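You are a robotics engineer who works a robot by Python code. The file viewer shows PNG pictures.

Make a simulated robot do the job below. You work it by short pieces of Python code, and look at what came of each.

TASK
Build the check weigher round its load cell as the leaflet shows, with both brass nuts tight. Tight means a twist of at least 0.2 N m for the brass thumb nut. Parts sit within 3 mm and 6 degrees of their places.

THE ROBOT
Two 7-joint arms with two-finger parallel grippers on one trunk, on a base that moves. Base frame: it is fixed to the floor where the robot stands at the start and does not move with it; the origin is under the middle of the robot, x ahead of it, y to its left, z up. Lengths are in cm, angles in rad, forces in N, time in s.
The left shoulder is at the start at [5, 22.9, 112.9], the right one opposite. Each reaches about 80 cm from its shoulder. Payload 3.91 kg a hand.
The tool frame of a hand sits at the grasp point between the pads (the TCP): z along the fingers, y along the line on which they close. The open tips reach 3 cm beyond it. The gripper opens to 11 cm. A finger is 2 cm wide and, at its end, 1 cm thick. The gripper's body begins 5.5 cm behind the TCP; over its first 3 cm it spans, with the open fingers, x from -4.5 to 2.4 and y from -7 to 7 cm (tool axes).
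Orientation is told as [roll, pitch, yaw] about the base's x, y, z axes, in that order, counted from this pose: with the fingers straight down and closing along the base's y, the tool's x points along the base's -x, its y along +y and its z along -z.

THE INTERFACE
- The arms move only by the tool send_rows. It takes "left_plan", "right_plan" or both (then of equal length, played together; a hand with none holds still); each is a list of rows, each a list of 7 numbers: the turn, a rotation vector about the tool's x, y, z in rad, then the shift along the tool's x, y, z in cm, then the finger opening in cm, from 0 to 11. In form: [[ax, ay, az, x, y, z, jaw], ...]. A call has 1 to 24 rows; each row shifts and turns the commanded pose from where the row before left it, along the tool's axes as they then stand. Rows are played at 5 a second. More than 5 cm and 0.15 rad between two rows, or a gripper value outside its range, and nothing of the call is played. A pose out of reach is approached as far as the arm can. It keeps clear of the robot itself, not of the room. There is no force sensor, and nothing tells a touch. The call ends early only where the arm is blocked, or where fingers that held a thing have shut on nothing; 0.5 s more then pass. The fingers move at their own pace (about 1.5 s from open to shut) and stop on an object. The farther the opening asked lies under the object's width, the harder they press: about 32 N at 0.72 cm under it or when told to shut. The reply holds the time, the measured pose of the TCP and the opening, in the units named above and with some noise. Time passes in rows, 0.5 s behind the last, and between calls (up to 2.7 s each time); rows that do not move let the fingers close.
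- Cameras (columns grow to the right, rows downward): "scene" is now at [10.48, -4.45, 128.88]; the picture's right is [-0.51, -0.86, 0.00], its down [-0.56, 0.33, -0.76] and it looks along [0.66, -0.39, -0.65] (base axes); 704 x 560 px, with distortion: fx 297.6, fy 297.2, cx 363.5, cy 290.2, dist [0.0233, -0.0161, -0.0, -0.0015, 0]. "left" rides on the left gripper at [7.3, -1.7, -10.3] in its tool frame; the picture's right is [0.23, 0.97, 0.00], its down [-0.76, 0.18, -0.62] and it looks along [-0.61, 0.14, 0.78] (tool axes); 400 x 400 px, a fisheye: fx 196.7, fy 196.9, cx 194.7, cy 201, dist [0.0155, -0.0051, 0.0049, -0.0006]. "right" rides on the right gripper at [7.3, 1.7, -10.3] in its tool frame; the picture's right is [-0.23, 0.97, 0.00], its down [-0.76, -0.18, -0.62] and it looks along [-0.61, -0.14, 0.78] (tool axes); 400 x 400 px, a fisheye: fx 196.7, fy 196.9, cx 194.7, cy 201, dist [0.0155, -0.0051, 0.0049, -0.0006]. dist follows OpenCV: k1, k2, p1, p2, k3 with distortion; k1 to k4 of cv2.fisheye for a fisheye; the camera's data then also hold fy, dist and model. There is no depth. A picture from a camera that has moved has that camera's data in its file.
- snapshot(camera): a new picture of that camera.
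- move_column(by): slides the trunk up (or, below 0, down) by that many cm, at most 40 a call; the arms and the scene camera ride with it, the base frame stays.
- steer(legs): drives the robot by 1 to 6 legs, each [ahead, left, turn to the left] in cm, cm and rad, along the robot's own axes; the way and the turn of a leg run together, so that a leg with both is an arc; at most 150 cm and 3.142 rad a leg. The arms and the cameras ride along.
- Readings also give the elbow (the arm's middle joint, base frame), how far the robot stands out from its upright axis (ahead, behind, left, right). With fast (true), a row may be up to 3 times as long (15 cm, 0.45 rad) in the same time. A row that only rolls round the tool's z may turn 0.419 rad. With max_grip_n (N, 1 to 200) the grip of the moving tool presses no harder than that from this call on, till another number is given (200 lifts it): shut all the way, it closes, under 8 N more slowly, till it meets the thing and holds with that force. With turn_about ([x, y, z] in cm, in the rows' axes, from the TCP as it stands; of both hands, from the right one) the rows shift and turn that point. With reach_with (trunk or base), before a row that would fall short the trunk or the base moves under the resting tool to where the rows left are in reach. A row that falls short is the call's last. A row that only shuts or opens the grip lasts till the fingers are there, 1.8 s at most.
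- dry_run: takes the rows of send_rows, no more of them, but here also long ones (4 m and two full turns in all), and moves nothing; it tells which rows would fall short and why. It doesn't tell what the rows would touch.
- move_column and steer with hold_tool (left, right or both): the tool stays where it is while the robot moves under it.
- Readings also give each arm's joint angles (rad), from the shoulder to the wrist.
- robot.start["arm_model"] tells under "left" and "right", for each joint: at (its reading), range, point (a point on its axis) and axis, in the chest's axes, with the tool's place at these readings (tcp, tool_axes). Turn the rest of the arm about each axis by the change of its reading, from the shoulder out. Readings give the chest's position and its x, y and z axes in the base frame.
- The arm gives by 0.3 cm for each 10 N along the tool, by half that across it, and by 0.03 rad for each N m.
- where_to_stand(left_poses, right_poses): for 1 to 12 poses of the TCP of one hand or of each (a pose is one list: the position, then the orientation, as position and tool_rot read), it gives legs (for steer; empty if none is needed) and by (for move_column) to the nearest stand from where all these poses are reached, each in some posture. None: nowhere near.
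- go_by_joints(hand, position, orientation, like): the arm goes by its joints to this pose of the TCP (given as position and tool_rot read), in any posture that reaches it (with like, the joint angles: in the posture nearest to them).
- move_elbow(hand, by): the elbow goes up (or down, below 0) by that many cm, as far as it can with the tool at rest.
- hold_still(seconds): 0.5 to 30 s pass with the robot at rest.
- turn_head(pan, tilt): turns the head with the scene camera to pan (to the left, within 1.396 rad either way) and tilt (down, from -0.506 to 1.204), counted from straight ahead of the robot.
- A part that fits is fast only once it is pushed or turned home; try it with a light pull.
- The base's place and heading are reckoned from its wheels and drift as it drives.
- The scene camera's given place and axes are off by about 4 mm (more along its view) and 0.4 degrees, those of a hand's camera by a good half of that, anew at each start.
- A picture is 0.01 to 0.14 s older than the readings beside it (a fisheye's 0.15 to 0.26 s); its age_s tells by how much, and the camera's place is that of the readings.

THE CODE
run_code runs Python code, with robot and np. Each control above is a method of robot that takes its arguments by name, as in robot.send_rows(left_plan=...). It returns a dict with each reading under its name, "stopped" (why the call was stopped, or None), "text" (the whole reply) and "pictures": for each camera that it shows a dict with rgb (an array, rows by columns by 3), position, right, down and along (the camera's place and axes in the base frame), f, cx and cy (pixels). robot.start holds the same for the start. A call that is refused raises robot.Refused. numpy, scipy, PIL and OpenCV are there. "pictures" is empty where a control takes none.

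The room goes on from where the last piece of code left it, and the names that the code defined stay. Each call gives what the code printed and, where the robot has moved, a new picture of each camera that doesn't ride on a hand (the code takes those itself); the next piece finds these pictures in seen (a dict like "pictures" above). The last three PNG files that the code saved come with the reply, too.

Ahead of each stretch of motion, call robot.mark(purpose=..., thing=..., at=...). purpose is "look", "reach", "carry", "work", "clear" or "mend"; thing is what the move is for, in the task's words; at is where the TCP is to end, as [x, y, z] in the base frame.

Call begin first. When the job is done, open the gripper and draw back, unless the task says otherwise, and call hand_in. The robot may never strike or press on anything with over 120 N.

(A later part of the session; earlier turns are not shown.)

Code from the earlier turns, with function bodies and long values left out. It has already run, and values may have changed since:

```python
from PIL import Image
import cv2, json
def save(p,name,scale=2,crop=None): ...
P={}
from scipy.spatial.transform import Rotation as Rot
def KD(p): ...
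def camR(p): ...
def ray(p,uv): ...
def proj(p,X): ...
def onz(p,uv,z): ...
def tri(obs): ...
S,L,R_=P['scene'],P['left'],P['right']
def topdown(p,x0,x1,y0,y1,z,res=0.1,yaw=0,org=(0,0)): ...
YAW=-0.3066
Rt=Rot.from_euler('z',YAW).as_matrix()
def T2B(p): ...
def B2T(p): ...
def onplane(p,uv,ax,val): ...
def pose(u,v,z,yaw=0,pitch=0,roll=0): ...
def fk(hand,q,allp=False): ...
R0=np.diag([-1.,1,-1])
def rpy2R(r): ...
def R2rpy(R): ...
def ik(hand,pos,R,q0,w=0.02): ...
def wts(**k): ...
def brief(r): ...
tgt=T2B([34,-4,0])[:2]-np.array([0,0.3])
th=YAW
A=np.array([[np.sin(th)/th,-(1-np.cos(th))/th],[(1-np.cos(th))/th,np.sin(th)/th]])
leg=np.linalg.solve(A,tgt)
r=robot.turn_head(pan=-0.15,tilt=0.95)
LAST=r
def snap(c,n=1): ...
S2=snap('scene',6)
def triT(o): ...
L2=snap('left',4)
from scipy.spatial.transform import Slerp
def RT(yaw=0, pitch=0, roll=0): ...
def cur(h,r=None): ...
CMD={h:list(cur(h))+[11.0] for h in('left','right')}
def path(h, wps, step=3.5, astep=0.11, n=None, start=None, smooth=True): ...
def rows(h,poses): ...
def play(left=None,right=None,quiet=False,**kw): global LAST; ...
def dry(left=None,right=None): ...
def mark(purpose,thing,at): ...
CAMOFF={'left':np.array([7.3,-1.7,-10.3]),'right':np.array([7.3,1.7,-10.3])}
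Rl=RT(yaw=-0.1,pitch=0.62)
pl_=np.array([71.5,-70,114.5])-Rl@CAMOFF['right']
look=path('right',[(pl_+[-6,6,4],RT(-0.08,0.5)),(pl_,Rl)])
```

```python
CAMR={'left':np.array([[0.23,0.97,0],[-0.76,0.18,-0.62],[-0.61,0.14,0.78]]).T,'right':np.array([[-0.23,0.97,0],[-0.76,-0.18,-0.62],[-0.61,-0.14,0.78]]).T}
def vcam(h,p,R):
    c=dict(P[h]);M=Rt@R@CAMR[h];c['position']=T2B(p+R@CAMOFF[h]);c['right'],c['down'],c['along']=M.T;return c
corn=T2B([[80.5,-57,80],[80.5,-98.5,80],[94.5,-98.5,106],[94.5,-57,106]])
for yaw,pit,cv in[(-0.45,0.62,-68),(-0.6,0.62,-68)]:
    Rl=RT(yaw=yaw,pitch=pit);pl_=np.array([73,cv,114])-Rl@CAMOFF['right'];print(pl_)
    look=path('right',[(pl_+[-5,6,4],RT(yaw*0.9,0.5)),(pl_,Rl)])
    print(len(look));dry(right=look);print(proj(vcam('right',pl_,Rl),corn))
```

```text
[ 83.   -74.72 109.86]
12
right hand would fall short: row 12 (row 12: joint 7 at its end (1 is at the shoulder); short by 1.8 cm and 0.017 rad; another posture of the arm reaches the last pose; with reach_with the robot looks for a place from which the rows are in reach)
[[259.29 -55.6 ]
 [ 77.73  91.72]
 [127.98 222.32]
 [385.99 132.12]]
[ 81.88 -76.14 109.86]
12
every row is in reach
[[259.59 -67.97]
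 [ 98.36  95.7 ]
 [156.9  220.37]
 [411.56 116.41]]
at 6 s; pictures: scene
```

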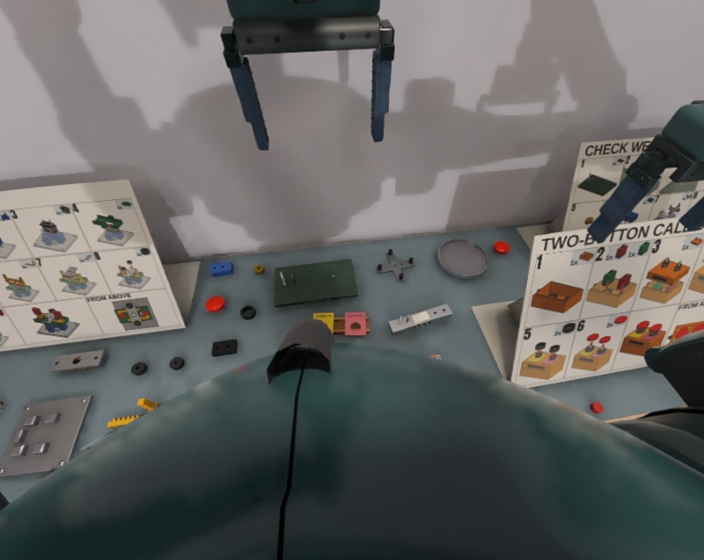

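```python
for yaw,pit,roll,cv in[(-0.65,0.35,0.1,-66),(-0.65,0.38,0.15,-64),(-0.7,0.35,0.05,-66)]:
    Rl=RT(yaw=yaw,pitch=pit,roll=roll);pl_=np.array([71.5,cv,116])-Rl@CAMOFF['right'];print(pl_,np.linalg.norm(pl_-19*Rl[:,2]-[38.5,-27.1,122.8]))
    look=path('right',[(pl_+[-4,5,4],RT(yaw*0.9,pit*.9,roll)),(pl_,Rl)])
    print(len(look));dry(right=look);print(proj(vcam('right',pl_,Rl),corn)); print('tips',pl_+Rl@[0,6,3],pl_+Rl@[0,-6,3])
```

```text
[ 79.4  -72.84 108.72] 55.56445081885768
11
every row is in reach
[[234.49   0.65]
 [106.62 154.12]
 [163.22 269.48]
 [380.45 140.61]]
tips [ 83.85 -68.34 106.48] [ 76.95 -78.1  105.35]
[ 79.89 -70.56 109.01] 53.85630972450921
10
every row is in reach
[[214.01   4.03]
 [ 93.12 158.94]
 [151.68 269.96]
 [357.9  142.42]]
tips [ 84.37 -65.94 107.09] [ 77.72 -75.79 105.43]
[ 78.7  -73.61 108.76] 55.368149448909755
11
every row is in reach
[[245.63  -4.49]
 [122.13 150.87]
 [178.13 265.44]
 [397.02 136.91]]
tips [ 83.37 -69.51 106.23] [ 75.8  -78.81 105.66]
at 6 s; pictures: scene
```

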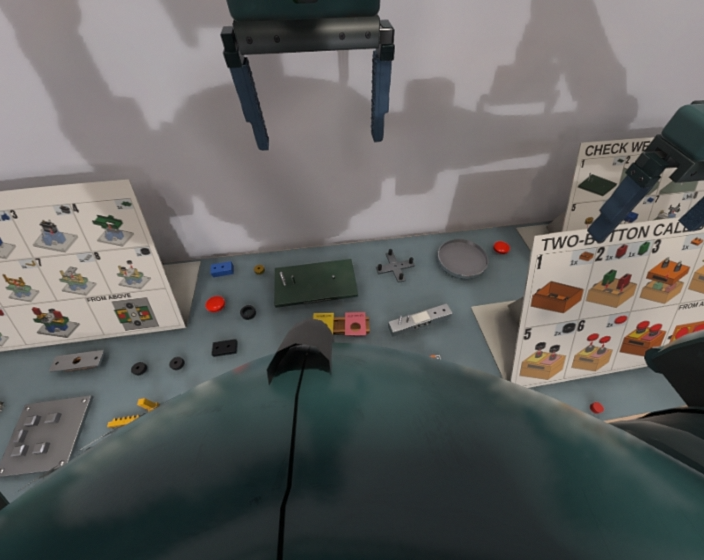

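```python
yaw,pit,roll=-0.65,0.36,0.08
Rl=RT(yaw=yaw,pitch=pit,roll=roll);pl_=np.array([73.5,-66,116.5])-Rl@CAMOFF['right']
look=path('right',[(pl_+[-3,4,4],RT(yaw*0.9,pit*.9,roll)),(pl_,Rl)])
mark('look','check weigher leaflet',pl_)
play(right=look)
R2=snap('right',10)
def rect(p,o,ex,ey,w,h,res):
    X,Y=np.meshgrid(np.arange(0,w,res),np.arange(0,h,res))
    W=np.array(o)+X[...,None]*np.array(ex)+Y[...,None]*np.array(ey)
    uv=proj(p,T2B(W.reshape(-1,3))).reshape(*X.shape,2).astype(np.float32)
    return cv2.remap(p['rgb'],uv[...,0],uv[...,1],cv2.INTER_CUBIC)
ey=np.array([-14,0,-26.]);ey/=np.linalg.norm(ey)
save(R2,'a.png',2.5)
save(rect(R2,np.array([94.5,-55,106.2])-ey,[0,-1,0],ey,46,33,0.03),'b.png',1)
```

```text
right at [ 81.3  -73.   109.18] err [-0.03  0.05 -0.16] rerr [-0.0, 0.004, 0.002] w 11.01 elbow [ 50.55 -55.5  118.38] q [1.063, 1.176, -0.492, 0.901, -2.101, 1.532, -2.981] chest [ 33.49  -4.22 122.81]
at 8 s; pictures: scene, a.png, b.png
```

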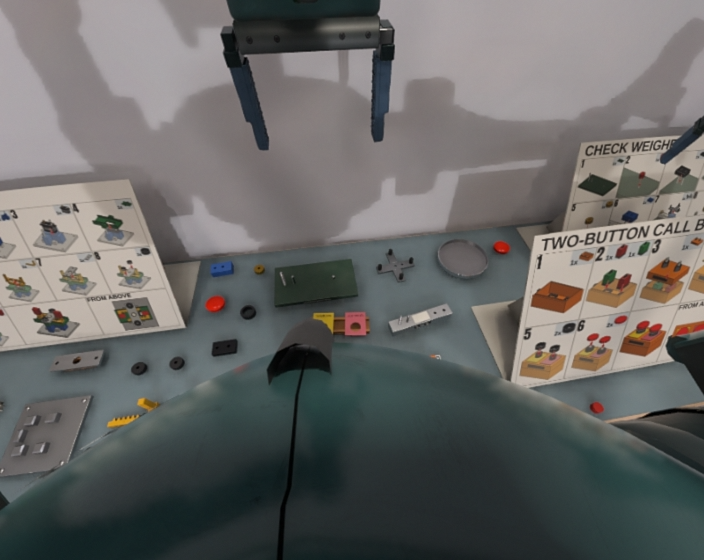

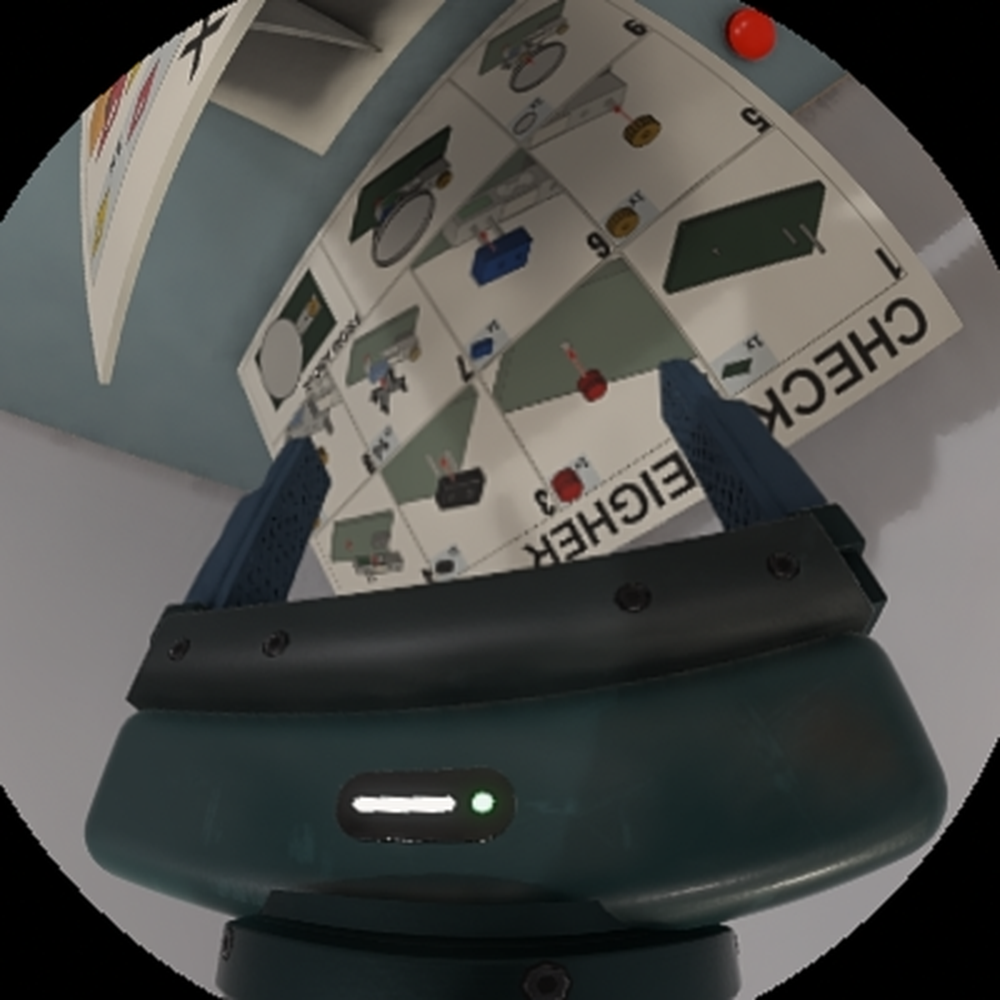

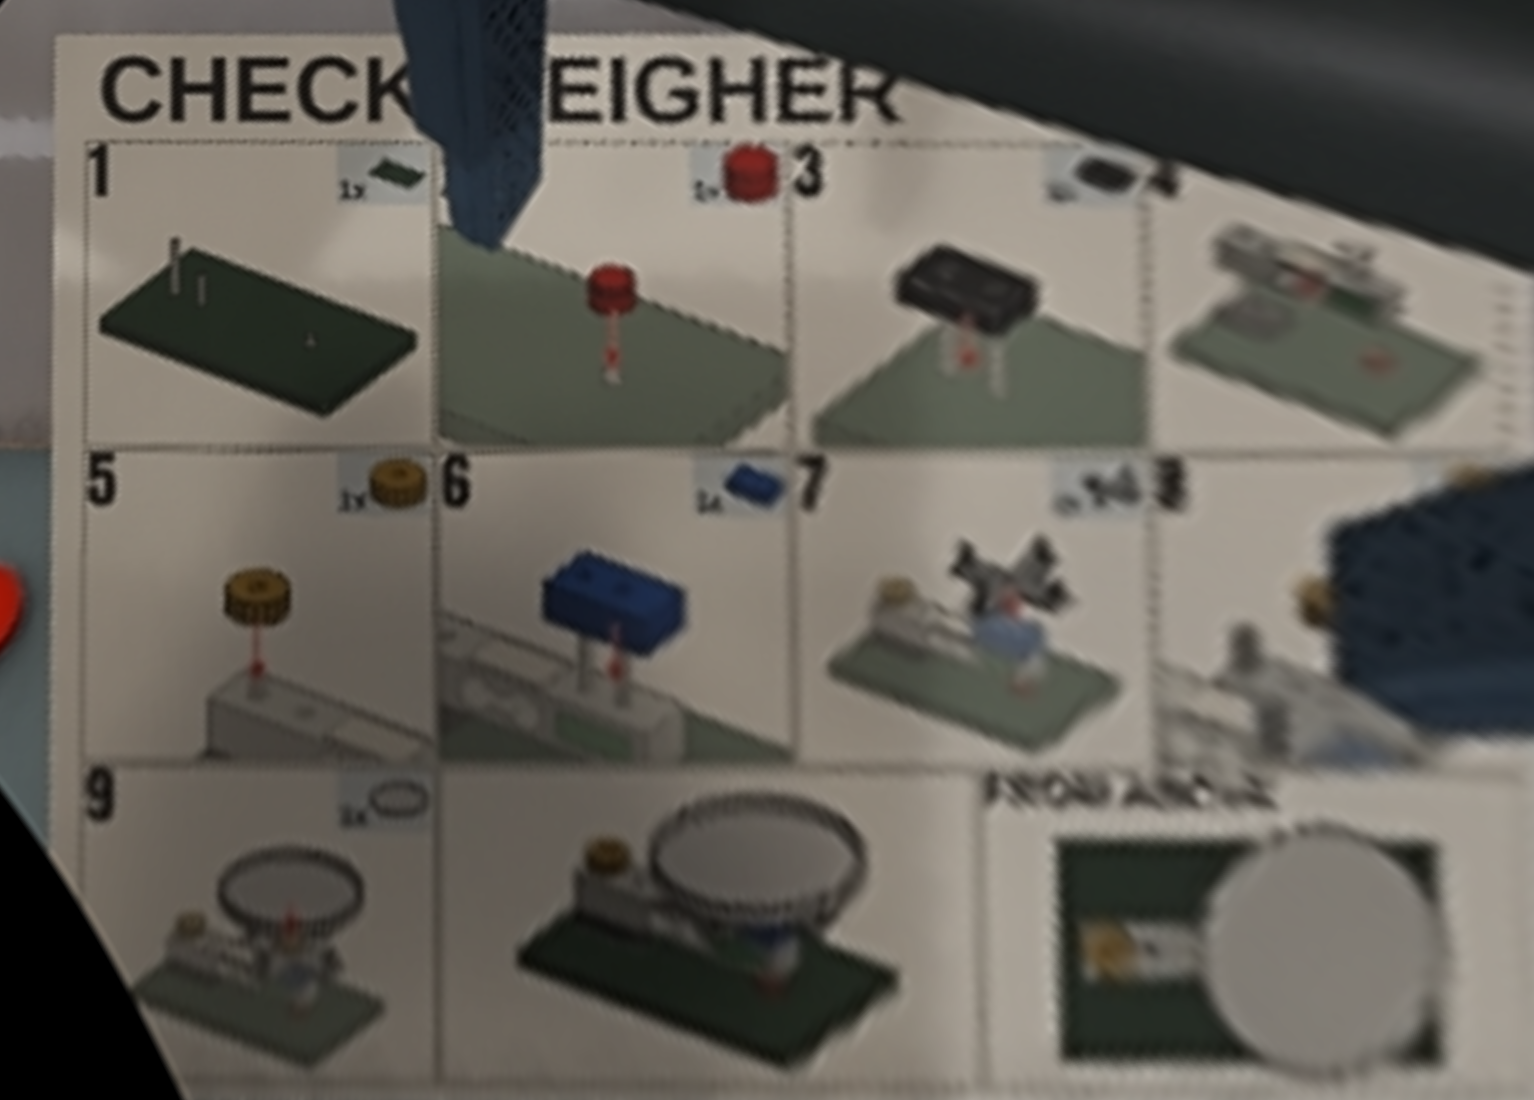

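```python
R2=snap('right',24)
o=np.array([94.5,-55,106.2])-ey
def sharp(a,s=1.0,k=1.2):
    a=a.astype(np.float32);return np.clip(a+k*(a-cv2.GaussianBlur(a,(0,0),s)),0,255).astype(np.uint8)
def gain(a,g=1.4,gam=1.0): return np.clip(255*(a/255.*g)**gam,0,255).astype(np.uint8)
def panel(p,x0,y0,w,h,res): return gain(rect(p,o+np.array([0,-1,0])*x0*0.03+ey*y0*0.03,[0,-1,0],ey,w*.03,h*.03,res),1.35,0.8)
save(np.vstack([panel(R2,430,130,730,330,0.015),panel(R2,80,440,730,330,0.015)]),'a.png',0.9)
save(np.vstack([panel(R2,430,760,1100,340,0.022),panel(R2,430,440,1100,330,0.022)]),'b.png',1)
```

```text
at 8 s; pictures: a.png, b.png
```

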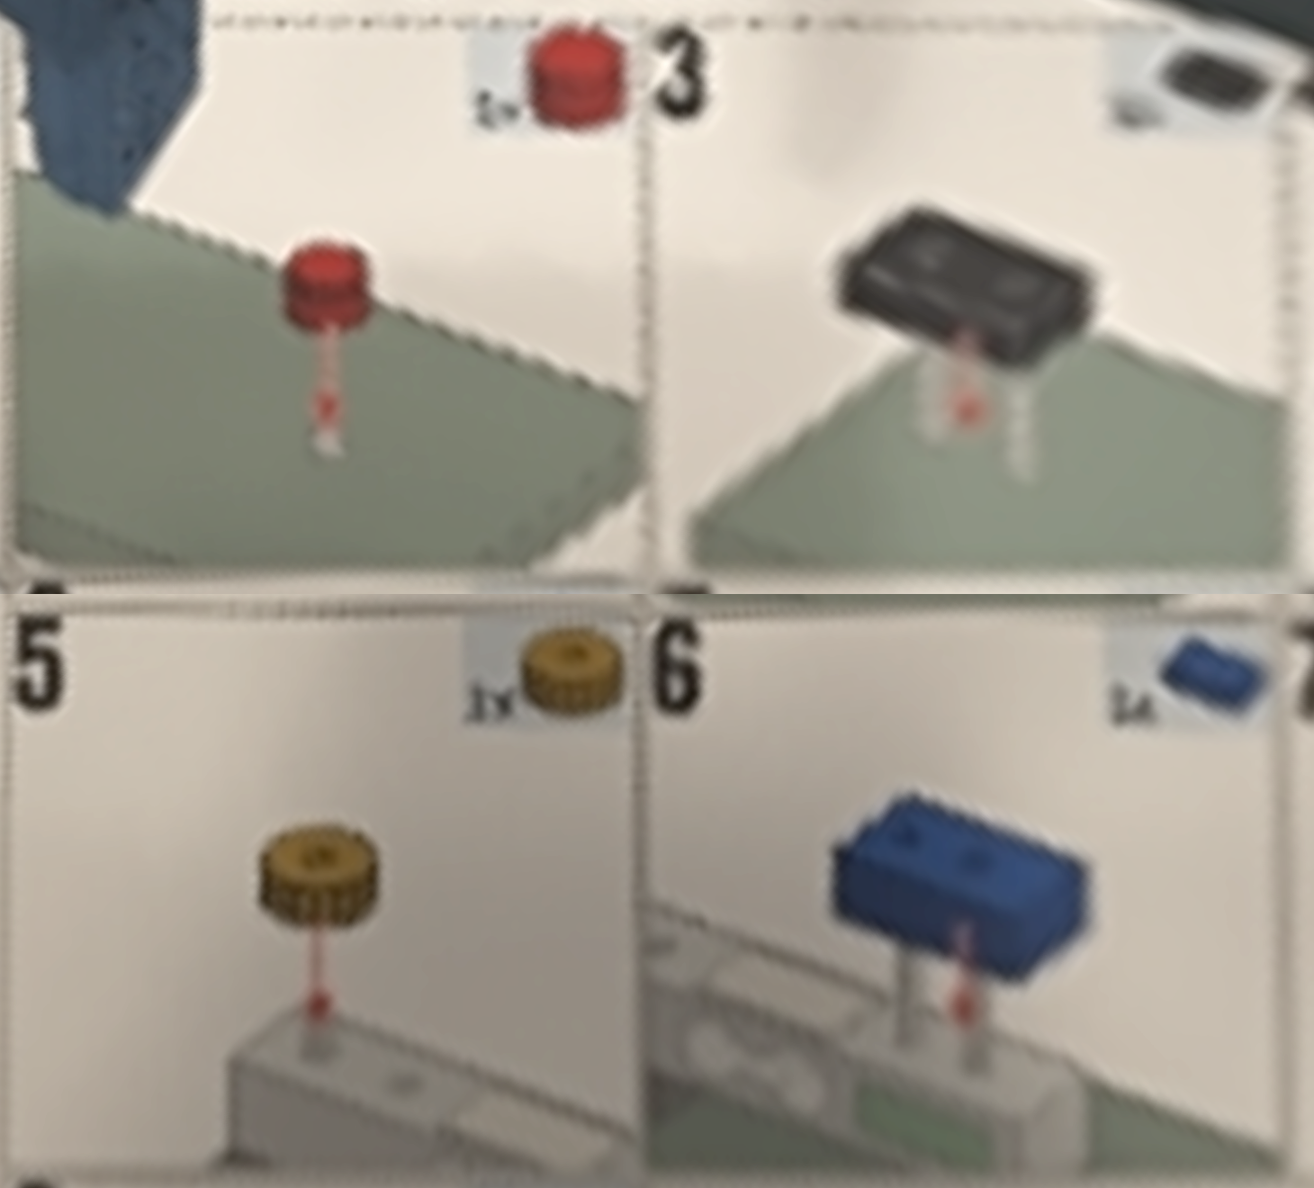

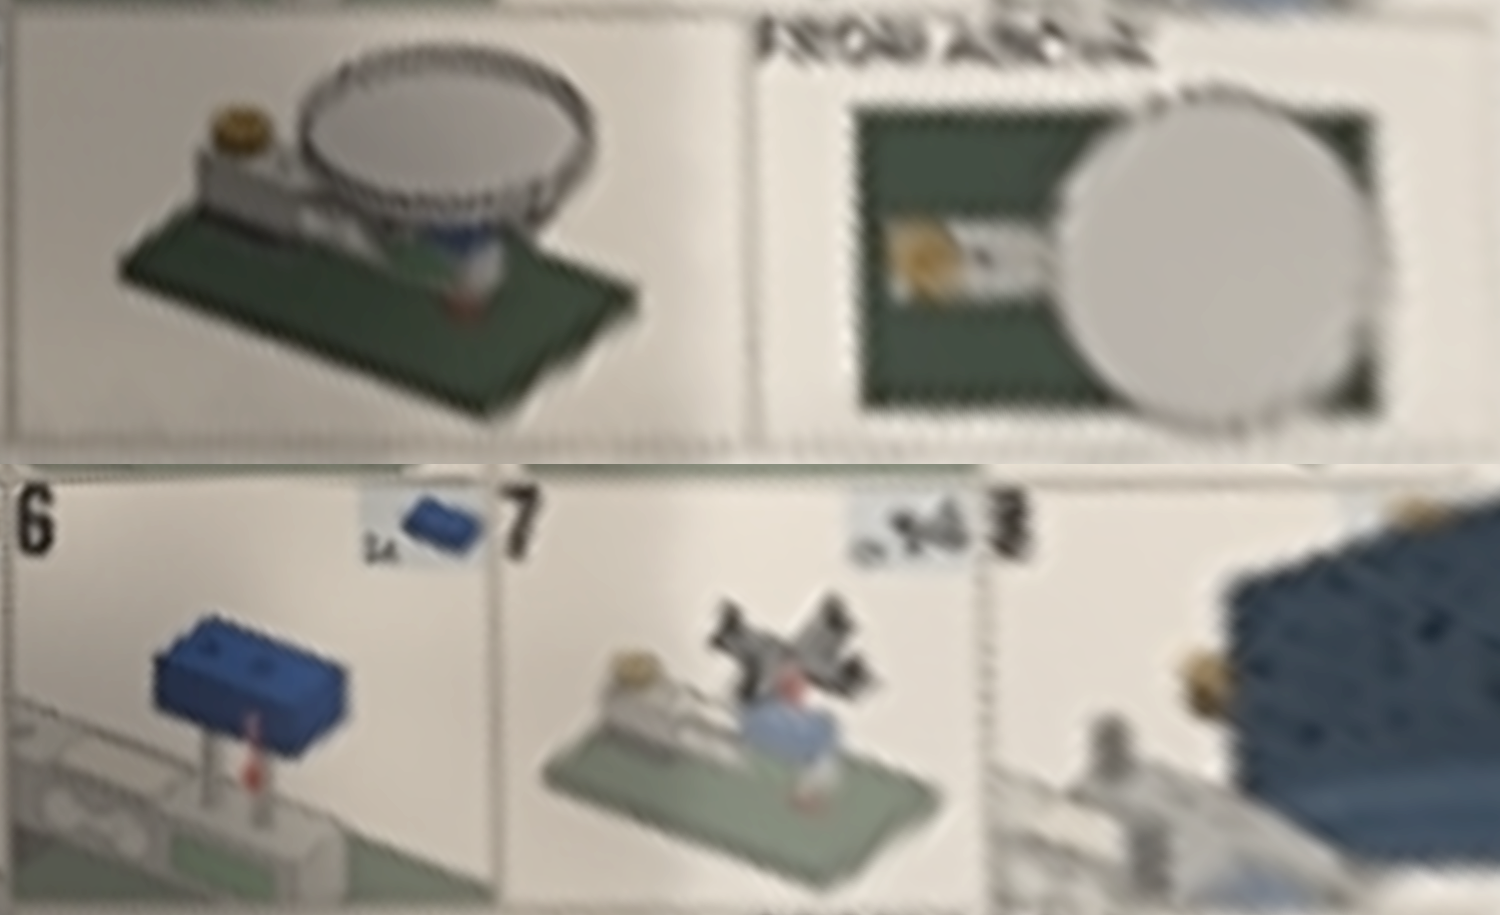

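```python
from PIL import ImageDraw
def overlay(p,crop,scale,lines=(),ptsT=(),name=None,g=1.0,gam=1.0,grid=0):
    im=Image.fromarray(gain(p['rgb'],g,gam)).crop(crop);im=im.resize((int(im.width*scale),int(im.height*scale)),Image.BICUBIC);d=ImageDraw.Draw(im)
    f=lambda X:(proj(p,T2B(np.array(X,float).reshape(-1,3)))+0.5-np.array(crop[:2]))*scale
    for l in lines: d.line([tuple(x) for x in f(l)],fill=(255,255,0),width=1)
    for X in ptsT:
        x,y=f(X)[0];d.line([x-4,y,x+4,y],fill=(255,0,255));d.line([x,y-4,x,y+4],fill=(255,0,255))
    if grid:
        for x in range(-(-crop[0]//grid)*grid,crop[2],grid):
            X=(x+.5-crop[0])*scale;d.line([X,0,X,6],fill=(255,255,255));d.text((X+2,6),str(x),fill=(255,255,0))
        for y in range(-(-crop[1]//grid)*grid,crop[3],grid):
            Y=(y+.5-crop[1])*scale;d.line([0,Y,6,Y],fill=(255,255,255));d.text((8,Y-5),str(y),fill=(255,255,0))
    if name: im.save(name)
    return im
def boxl(c,R,lo,hi):
    V=np.array([[x,y,z] for x in(lo[0],hi[0]) for y in(lo[1],hi[1]) for z in(lo[2],hi[2])])@R.T+c
    return [V[[i,j]] for i in range(8) for j in range(i+1,8) if bin(i^j).count('1')==1]
ls=[]
for h in('left','right'):
    ls+=boxl(B2T(P[h]['position']),Rt.T@camR(P[h]),[-1.25,-1.25,-2.8],[1.25,1.25,0])
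    p,R=cur(h,robot.start);ls+=boxl(p,R,[-1,5.5,-3],[1,6.5,3])+boxl(p,R,[-1,-6.5,-3],[1,-5.5,3])
overlay(S,(30,20,270,300),4,ls,name='a.png',g=1.5);overlay(S,(440,40,640,300),4,ls,name='b.png',g=1.5)
for uv in[(200,260),(300,249.5),(400,238.5),(480,230)]: print('S2 back edge',B2T(onz(S2,uv,80.2)))
for uv in[(50,151),(100,159),(170,173),(230,186)]: print('L2 back edge',B2T(onz(L2,uv,80.2)))
overlay(L2,(100,100,300,200),7,name='c.png',grid=10,g=1.3)
```

```text
S2 back edge [99.4  27.43 80.2 ]
S2 back edge [99.29  2.67 80.2 ]
S2 back edge [ 99.29 -23.85  80.2 ]
S2 back edge [ 99.12 -46.15  80.2 ]
L2 back edge [ 99.21 -51.97  80.2 ]
L2 back edge [ 99.54 -31.6   80.2 ]
L2 back edge [100.26  -8.07  80.2 ]
L2 back edge [100.68  12.11  80.2 ]
at 8 s; pictures: a.png, b.png, c.png
```

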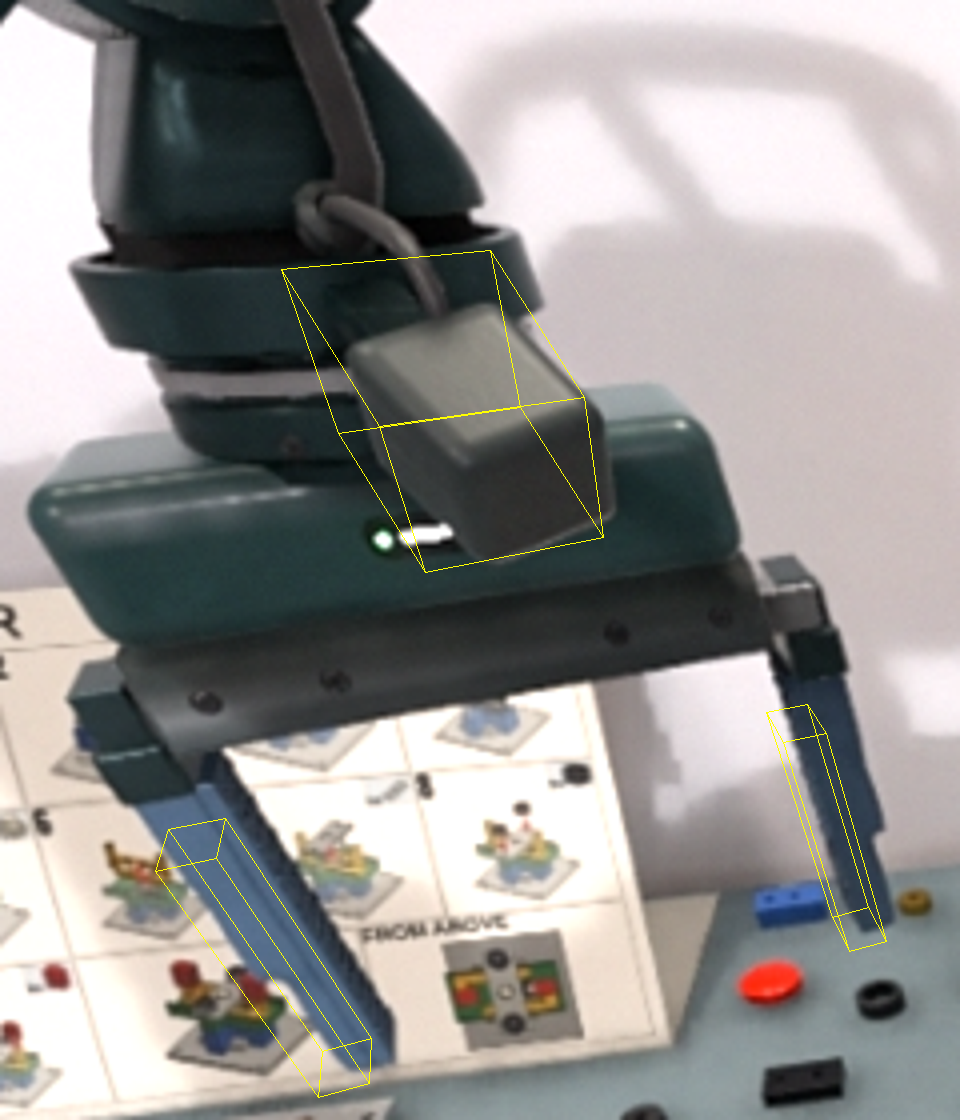

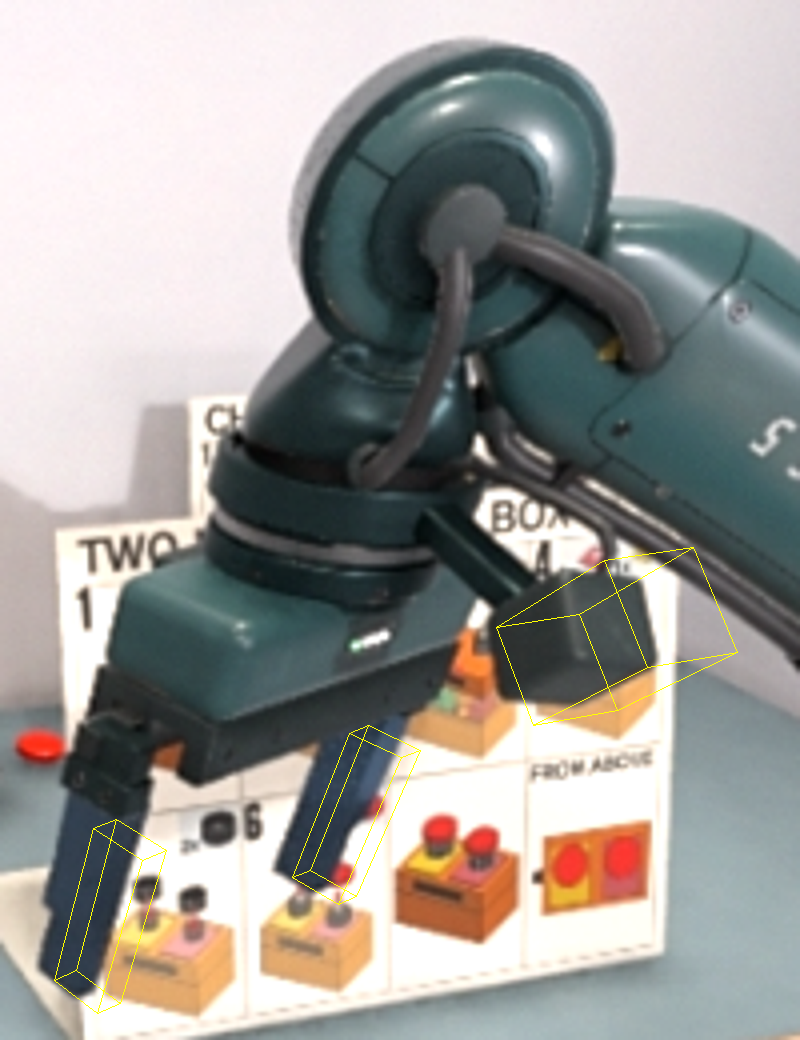

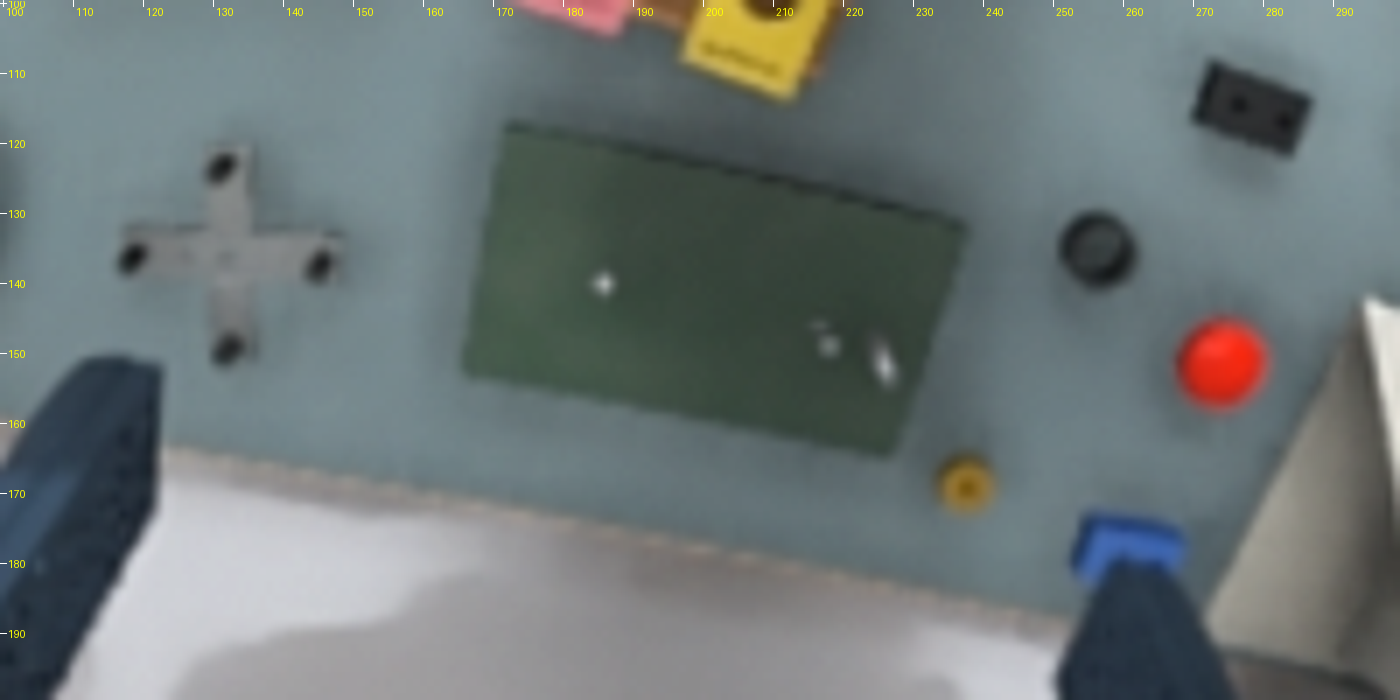

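```python
print('red',B2T(onz(S2,(597.3,407.5),80.8)),B2T(onz(S,(528.5,308.7),80.8)),B2T(onz(R_,(83.5,156.5),80.8)))
hov=np.array([51.3,-49.5,91.])
w1=(np.array([77,-70,114.5]),RT(-0.75,0.36,0.03),4.5)
full=path('right',[w1,([66,-60,114.5],RT(-0.75,0.2),4.5),([54,-51,105],RT(-0.75,0.05),4.5),(hov,RT(-0.75),4.5)])
dry(right=full)
mark('reach','red stop',hov-[0,0,7.6])
play(right=full[:3])
R3=snap('right',12)
save(gain(rect(R3,o,[0,-1,0],ey,46,33,0.03),1.2,0.85),'b.png',1)
```

```text
red [ 51.45 -49.21  80.8 ] [ 51.5  -49.58  80.8 ] [ 50.68 -50.12  80.8 ]
every row is in reach
right at [ 75.03 -68.06 114.34] err [ 0.1   0.06 -0.16] rerr [-0.002, -0.004, 0.002] w 4.46 elbow [ 42.91 -57.85 121.47] q [0.848, 1.454, -0.438, 1.379, -1.899, 1.663, -2.592] chest [ 33.52  -4.22 122.81]
at 9 s; pictures: scene, b.png
```

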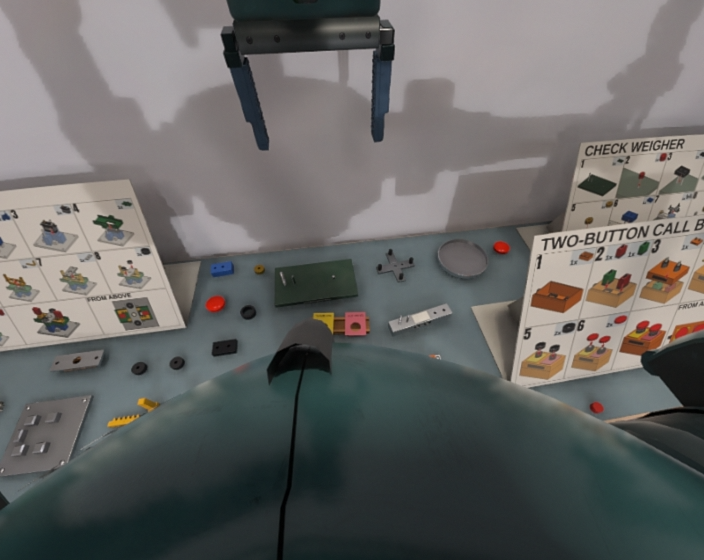

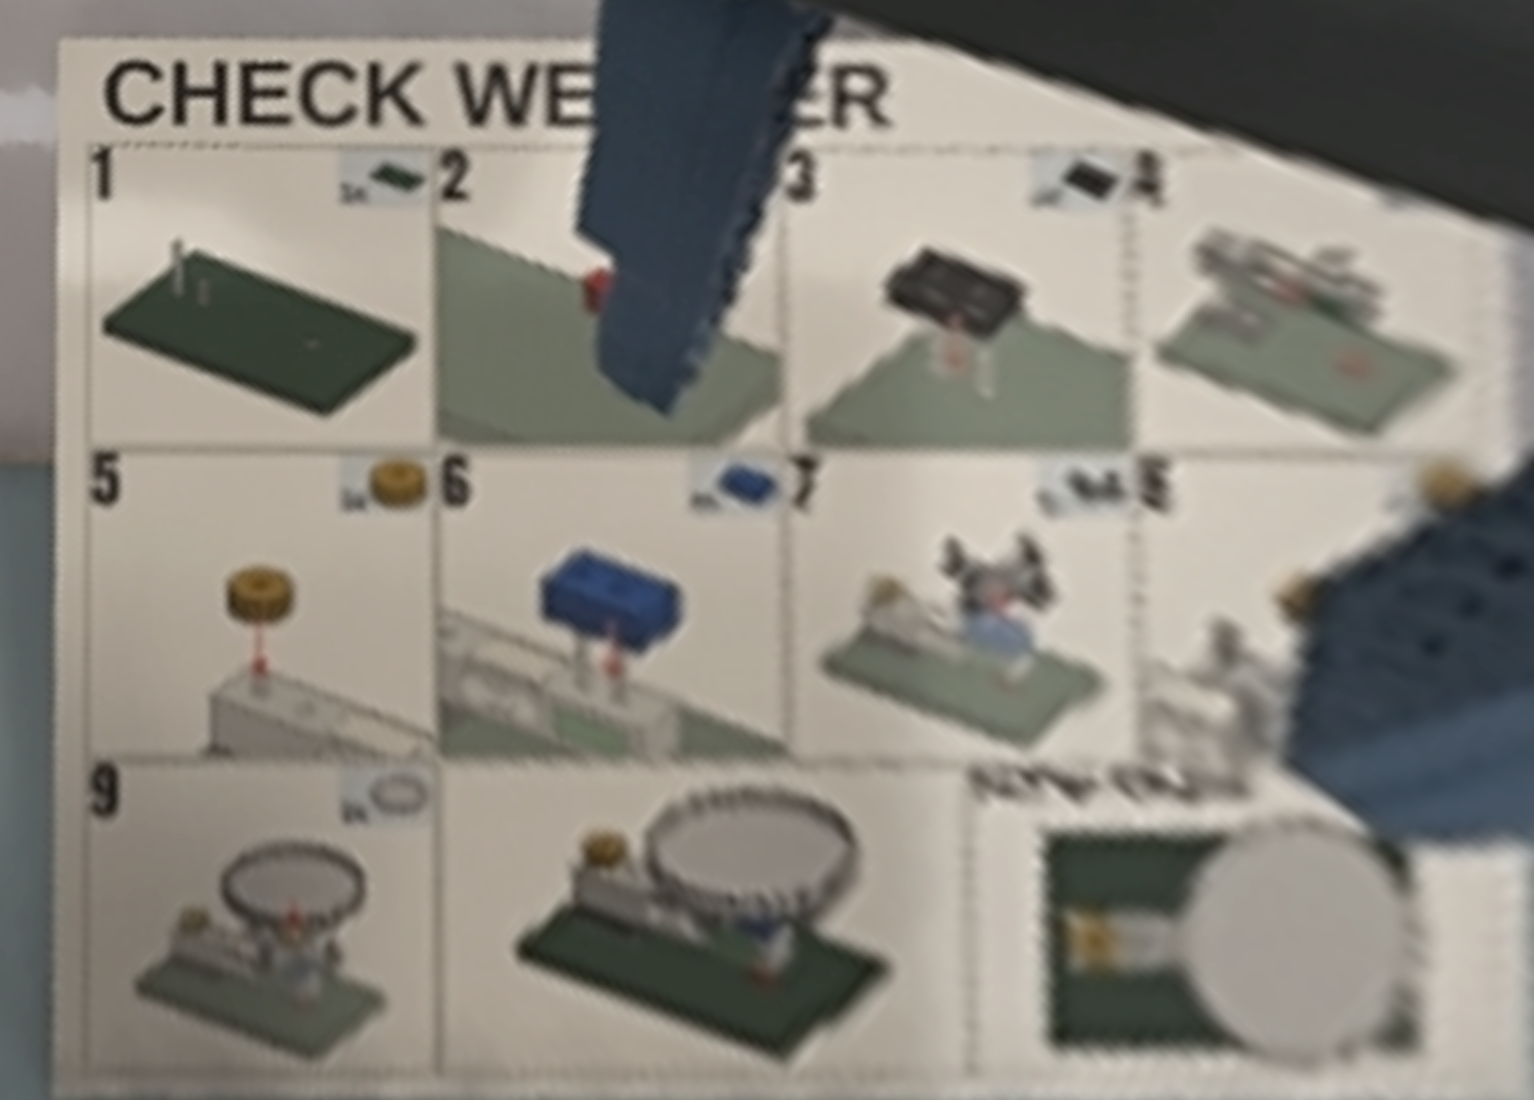

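```python
SH={}
def shot(name,c,n=8):
    p=snap(c,n);p['cam']=c
    if c!='scene': p['tool']=cur(c);p['cmd']=[np.array(CMD[c][0]),np.array(CMD[c][1])];p['w']=LAST[c+'_width']
    SH[name]=p;return p
play(right=full[3:])
p=shot('r_red1','right');save(p,'a.png',2.5)
print(p['tool'][1].T@(B2T(p['position'])-p['tool'][0]));print(np.round(p['tool'][1].T@Rt.T@camR(p),4).tolist())
ps=[robot.snapshot(camera='right')['pictures']['right'] for i in range(4)]
for q in ps: print(q['position'].tolist(),q['along'].tolist())
```

```text
right at [ 51.44 -49.38  90.9 ] err [ 0.14  0.12 -0.1 ] rerr [0.0, -0.001, 0.003] w 4.46 elbow [ 31.15 -56.45 131.37] q [0.716, 1.993, -1.525, 2.292, -1.857, 0.796, -1.972] chest [ 33.53  -4.23 122.82]
[  7.22   1.49 -10.35]
[[-0.23, -0.7604, -0.6073], [0.9732, -0.1807, -0.1424], [-0.0015, -0.6238, 0.7816]]
[31.85, -55.58, 101.24] [0.1774, -0.5986, -0.7811]
[31.85, -55.58, 101.24] [0.1774, -0.5986, -0.7811]
[31.85, -55.58, 101.24] [0.1774, -0.5986, -0.7811]
[31.85, -55.58, 101.24] [0.1774, -0.5986, -0.7811]
at 12 s; pictures: scene, a.png
```

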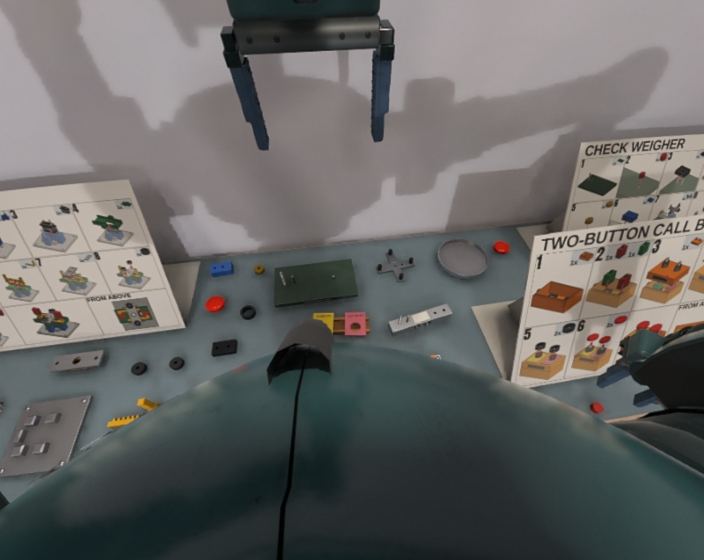

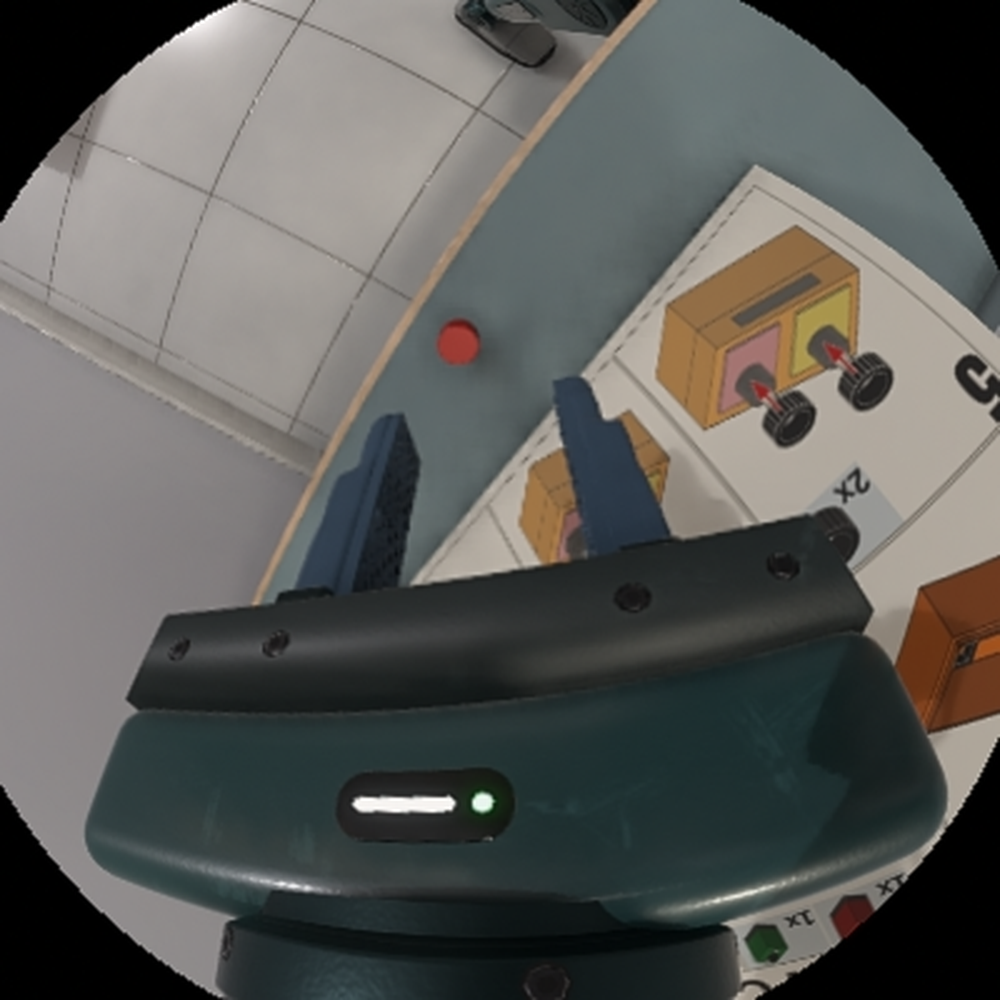

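```python
L3=shot('l_0','left')
for q in(L2,L3): print(B2T(q['position']),np.round(q['along'],4).tolist())
print(cur('left')[0],LAST['left_joint angles'])
print(B2T(S2['position']),B2T(seen['scene']['position']),S2['along'].tolist(),seen['scene']['along'].tolist())
g1=cv2.cvtColor(L2['rgb'],cv2.COLOR_RGB2GRAY).astype(np.float32)[10:150,100:300];g2=cv2.cvtColor(L3['rgb'],cv2.COLOR_RGB2GRAY).astype(np.float32)[10:150,100:300]
print(cv2.phaseCorrelate(g1,g2))
def fingers(p,w=None):
    P_,R=p['tool'];w=(w or p['w'])/2
    return boxl(P_,R,[-1,w,-3],[1,w+1,3])+boxl(P_,R,[-1,-w-1,-3],[1,-w,3])
overlay(p,(110,110,280,250),8,fingers(p),name='a.png',g=1.5,grid=10)
```

```text
[ 67.87  -7.58 133.88] [0.6213, -0.0487, -0.7821]
[ 67.86  -7.57 133.89] [0.6215, -0.0489, -0.782]
[ 75.12  -5.89 123.73] [2.058, 0.185, -1.562, 1.456, -1.103, 1.716, -1.833]
[ 43.87  -5.43 136.88] [ 43.85  -5.43 136.9 ] [0.5216, -0.2581, -0.8132] [0.5217, -0.2581, -0.8132]
((0.11111748983037728, -0.06814822737823079), 0.9925085020727581)
at 12 s; pictures: a.png
```

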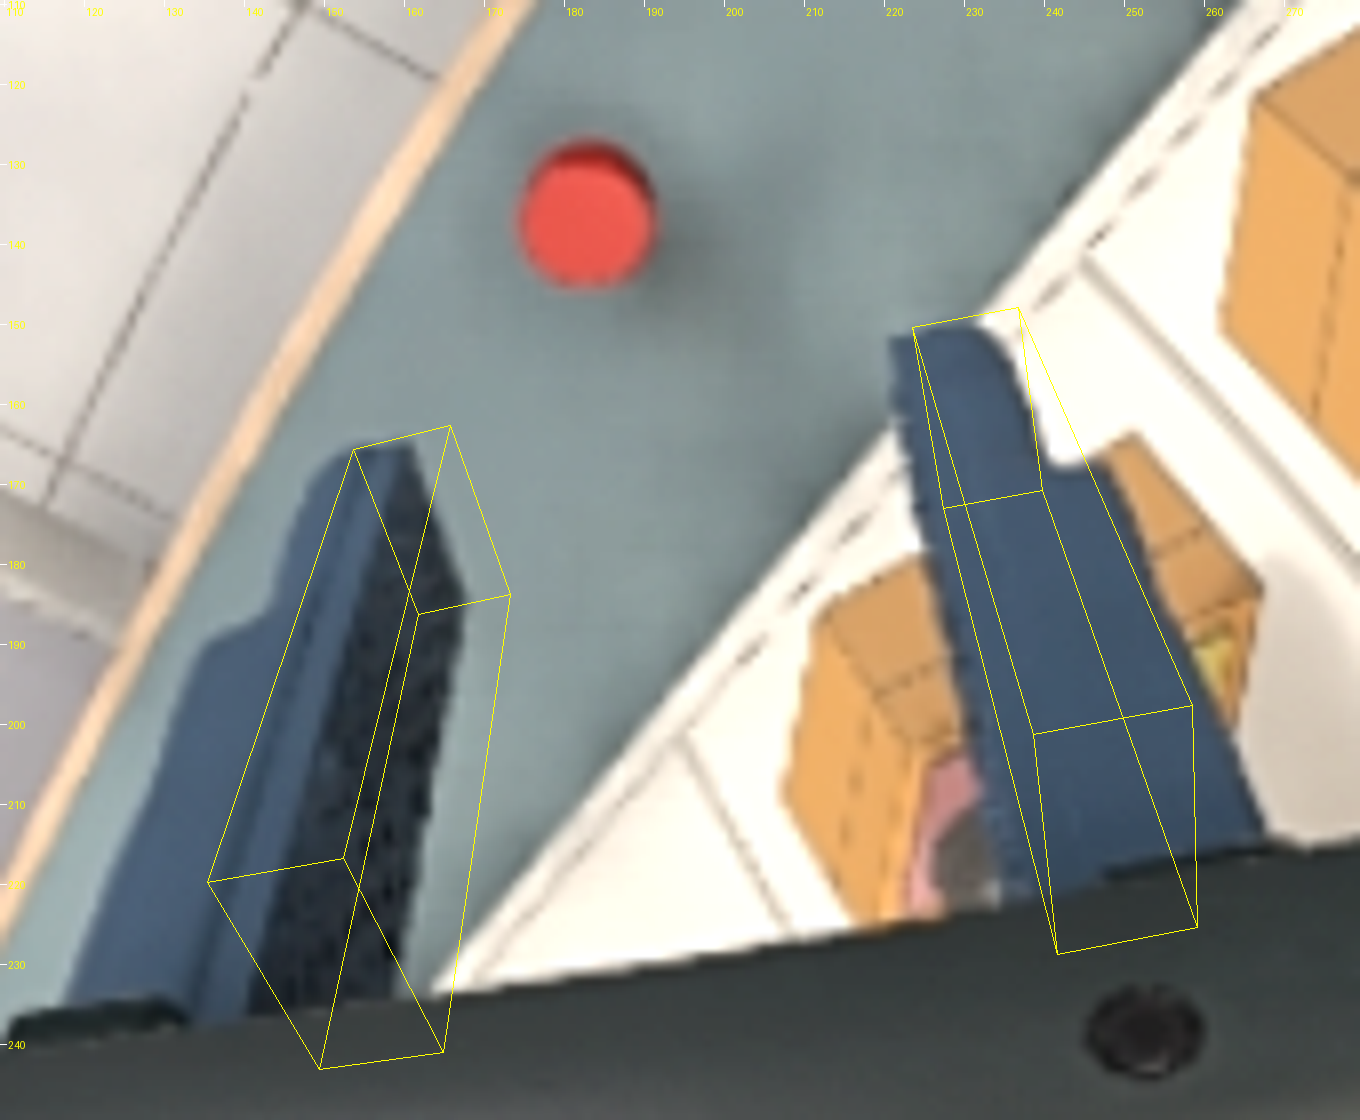

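```python
def mkR(s):
    a=np.array([-0.6070,-0.1419*s,0.7819]);a/=np.linalg.norm(a);r=np.array([-0.2277*s,0.9737,0]);r-=a*(a@r);r/=np.linalg.norm(r);return np.array([r,np.cross(a,r),a]).T
CAMR={'right':mkR(1),'left':mkR(-1)}
def toolfromcam(p,h):
    R=Rt.T@camR(p)@CAMR[h].T;return B2T(p['position'])-R@CAMOFF[h],R
for n,q,h,w in[('r_start',P['right'],'right',11),('l_start',P['left'],'left',11),('r_leaf1',R2,'right',11),('r_leaf2',R3,'right',4.46),('r_red1',SH['r_red1'],'right',4.46),('l_0',L3,'left',11)]:
    q['cam']=h;q['w']=w;q['tool']=toolfromcam(q,h);SH[n]=q;print(n,q['tool'][0],np.round(R2rpy(q['tool'][1]),4).tolist())
def fkT(h,r):
    p,R=fk(h,r[h+'_joint angles']);C=np.array(r['chest axes']).T;return B2T(C@p+r['chest position']),Rt.T@C@R
for h,r in[('right',robot.start),('left',robot.start),('right',LAST),('left',LAST)]:
    a,b=fkT(h,r);print(h,a,np.round(R2rpy(b),4).tolist())
def tile(ims,name,cols=2):
    W=max(i.width for i in ims);H=max(i.height for i in ims);o=Image.new('RGB',(W*cols,H*(-(-len(ims)//cols))))
    for k,i in enumerate(ims): o.paste(i,(W*(k%cols),H*(k//cols)))
    o.save(name)
tile([overlay(R2,(90,160,150,210),11,fingers(R2),g=1.6,grid=10),overlay(R2,(245,130,305,180),11,fingers(R2),g=1.6,grid=10),overlay(L3,(90,135,150,185),11,fingers(L3),g=1.6,grid=10),overlay(P['left'],(235,165,295,215),11,fingers(P['left']),g=1.6,grid=10)],'a.png')
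```

```text
r_start [ 40.23 -26.31 106.31] [-0.0023, 0.0001, 0.3066]
l_start [ 40.23  11.1  113.61] [-0.0024, 0.0006, 0.3068]
r_leaf1 [ 81.29 -72.93 109.16] [0.0783, -0.3571, -0.6481]
r_leaf2 [ 75.09 -68.13 114.47] [0.0253, -0.3342, -0.7497]
r_red1 [ 51.35 -49.59  90.95] [0.0023, -0.0019, -0.7498]
l_0 [ 75.16  -5.88 123.59] [0.0005, 0.0001, -0.0022]
right [ 40.12 -26.36 106.36] [0.0003, -0.0023, 0.3069]
left [ 40.15  11.21 113.55] [-0.0014, -0.0008, 0.3084]
right [ 51.37 -49.33  90.75] [0.0022, -0.0012, -0.7483]
left [ 75.17  -5.82 123.55] [-0.0012, -0.0009, -0.0028]
at 12 s; pictures: a.png
```

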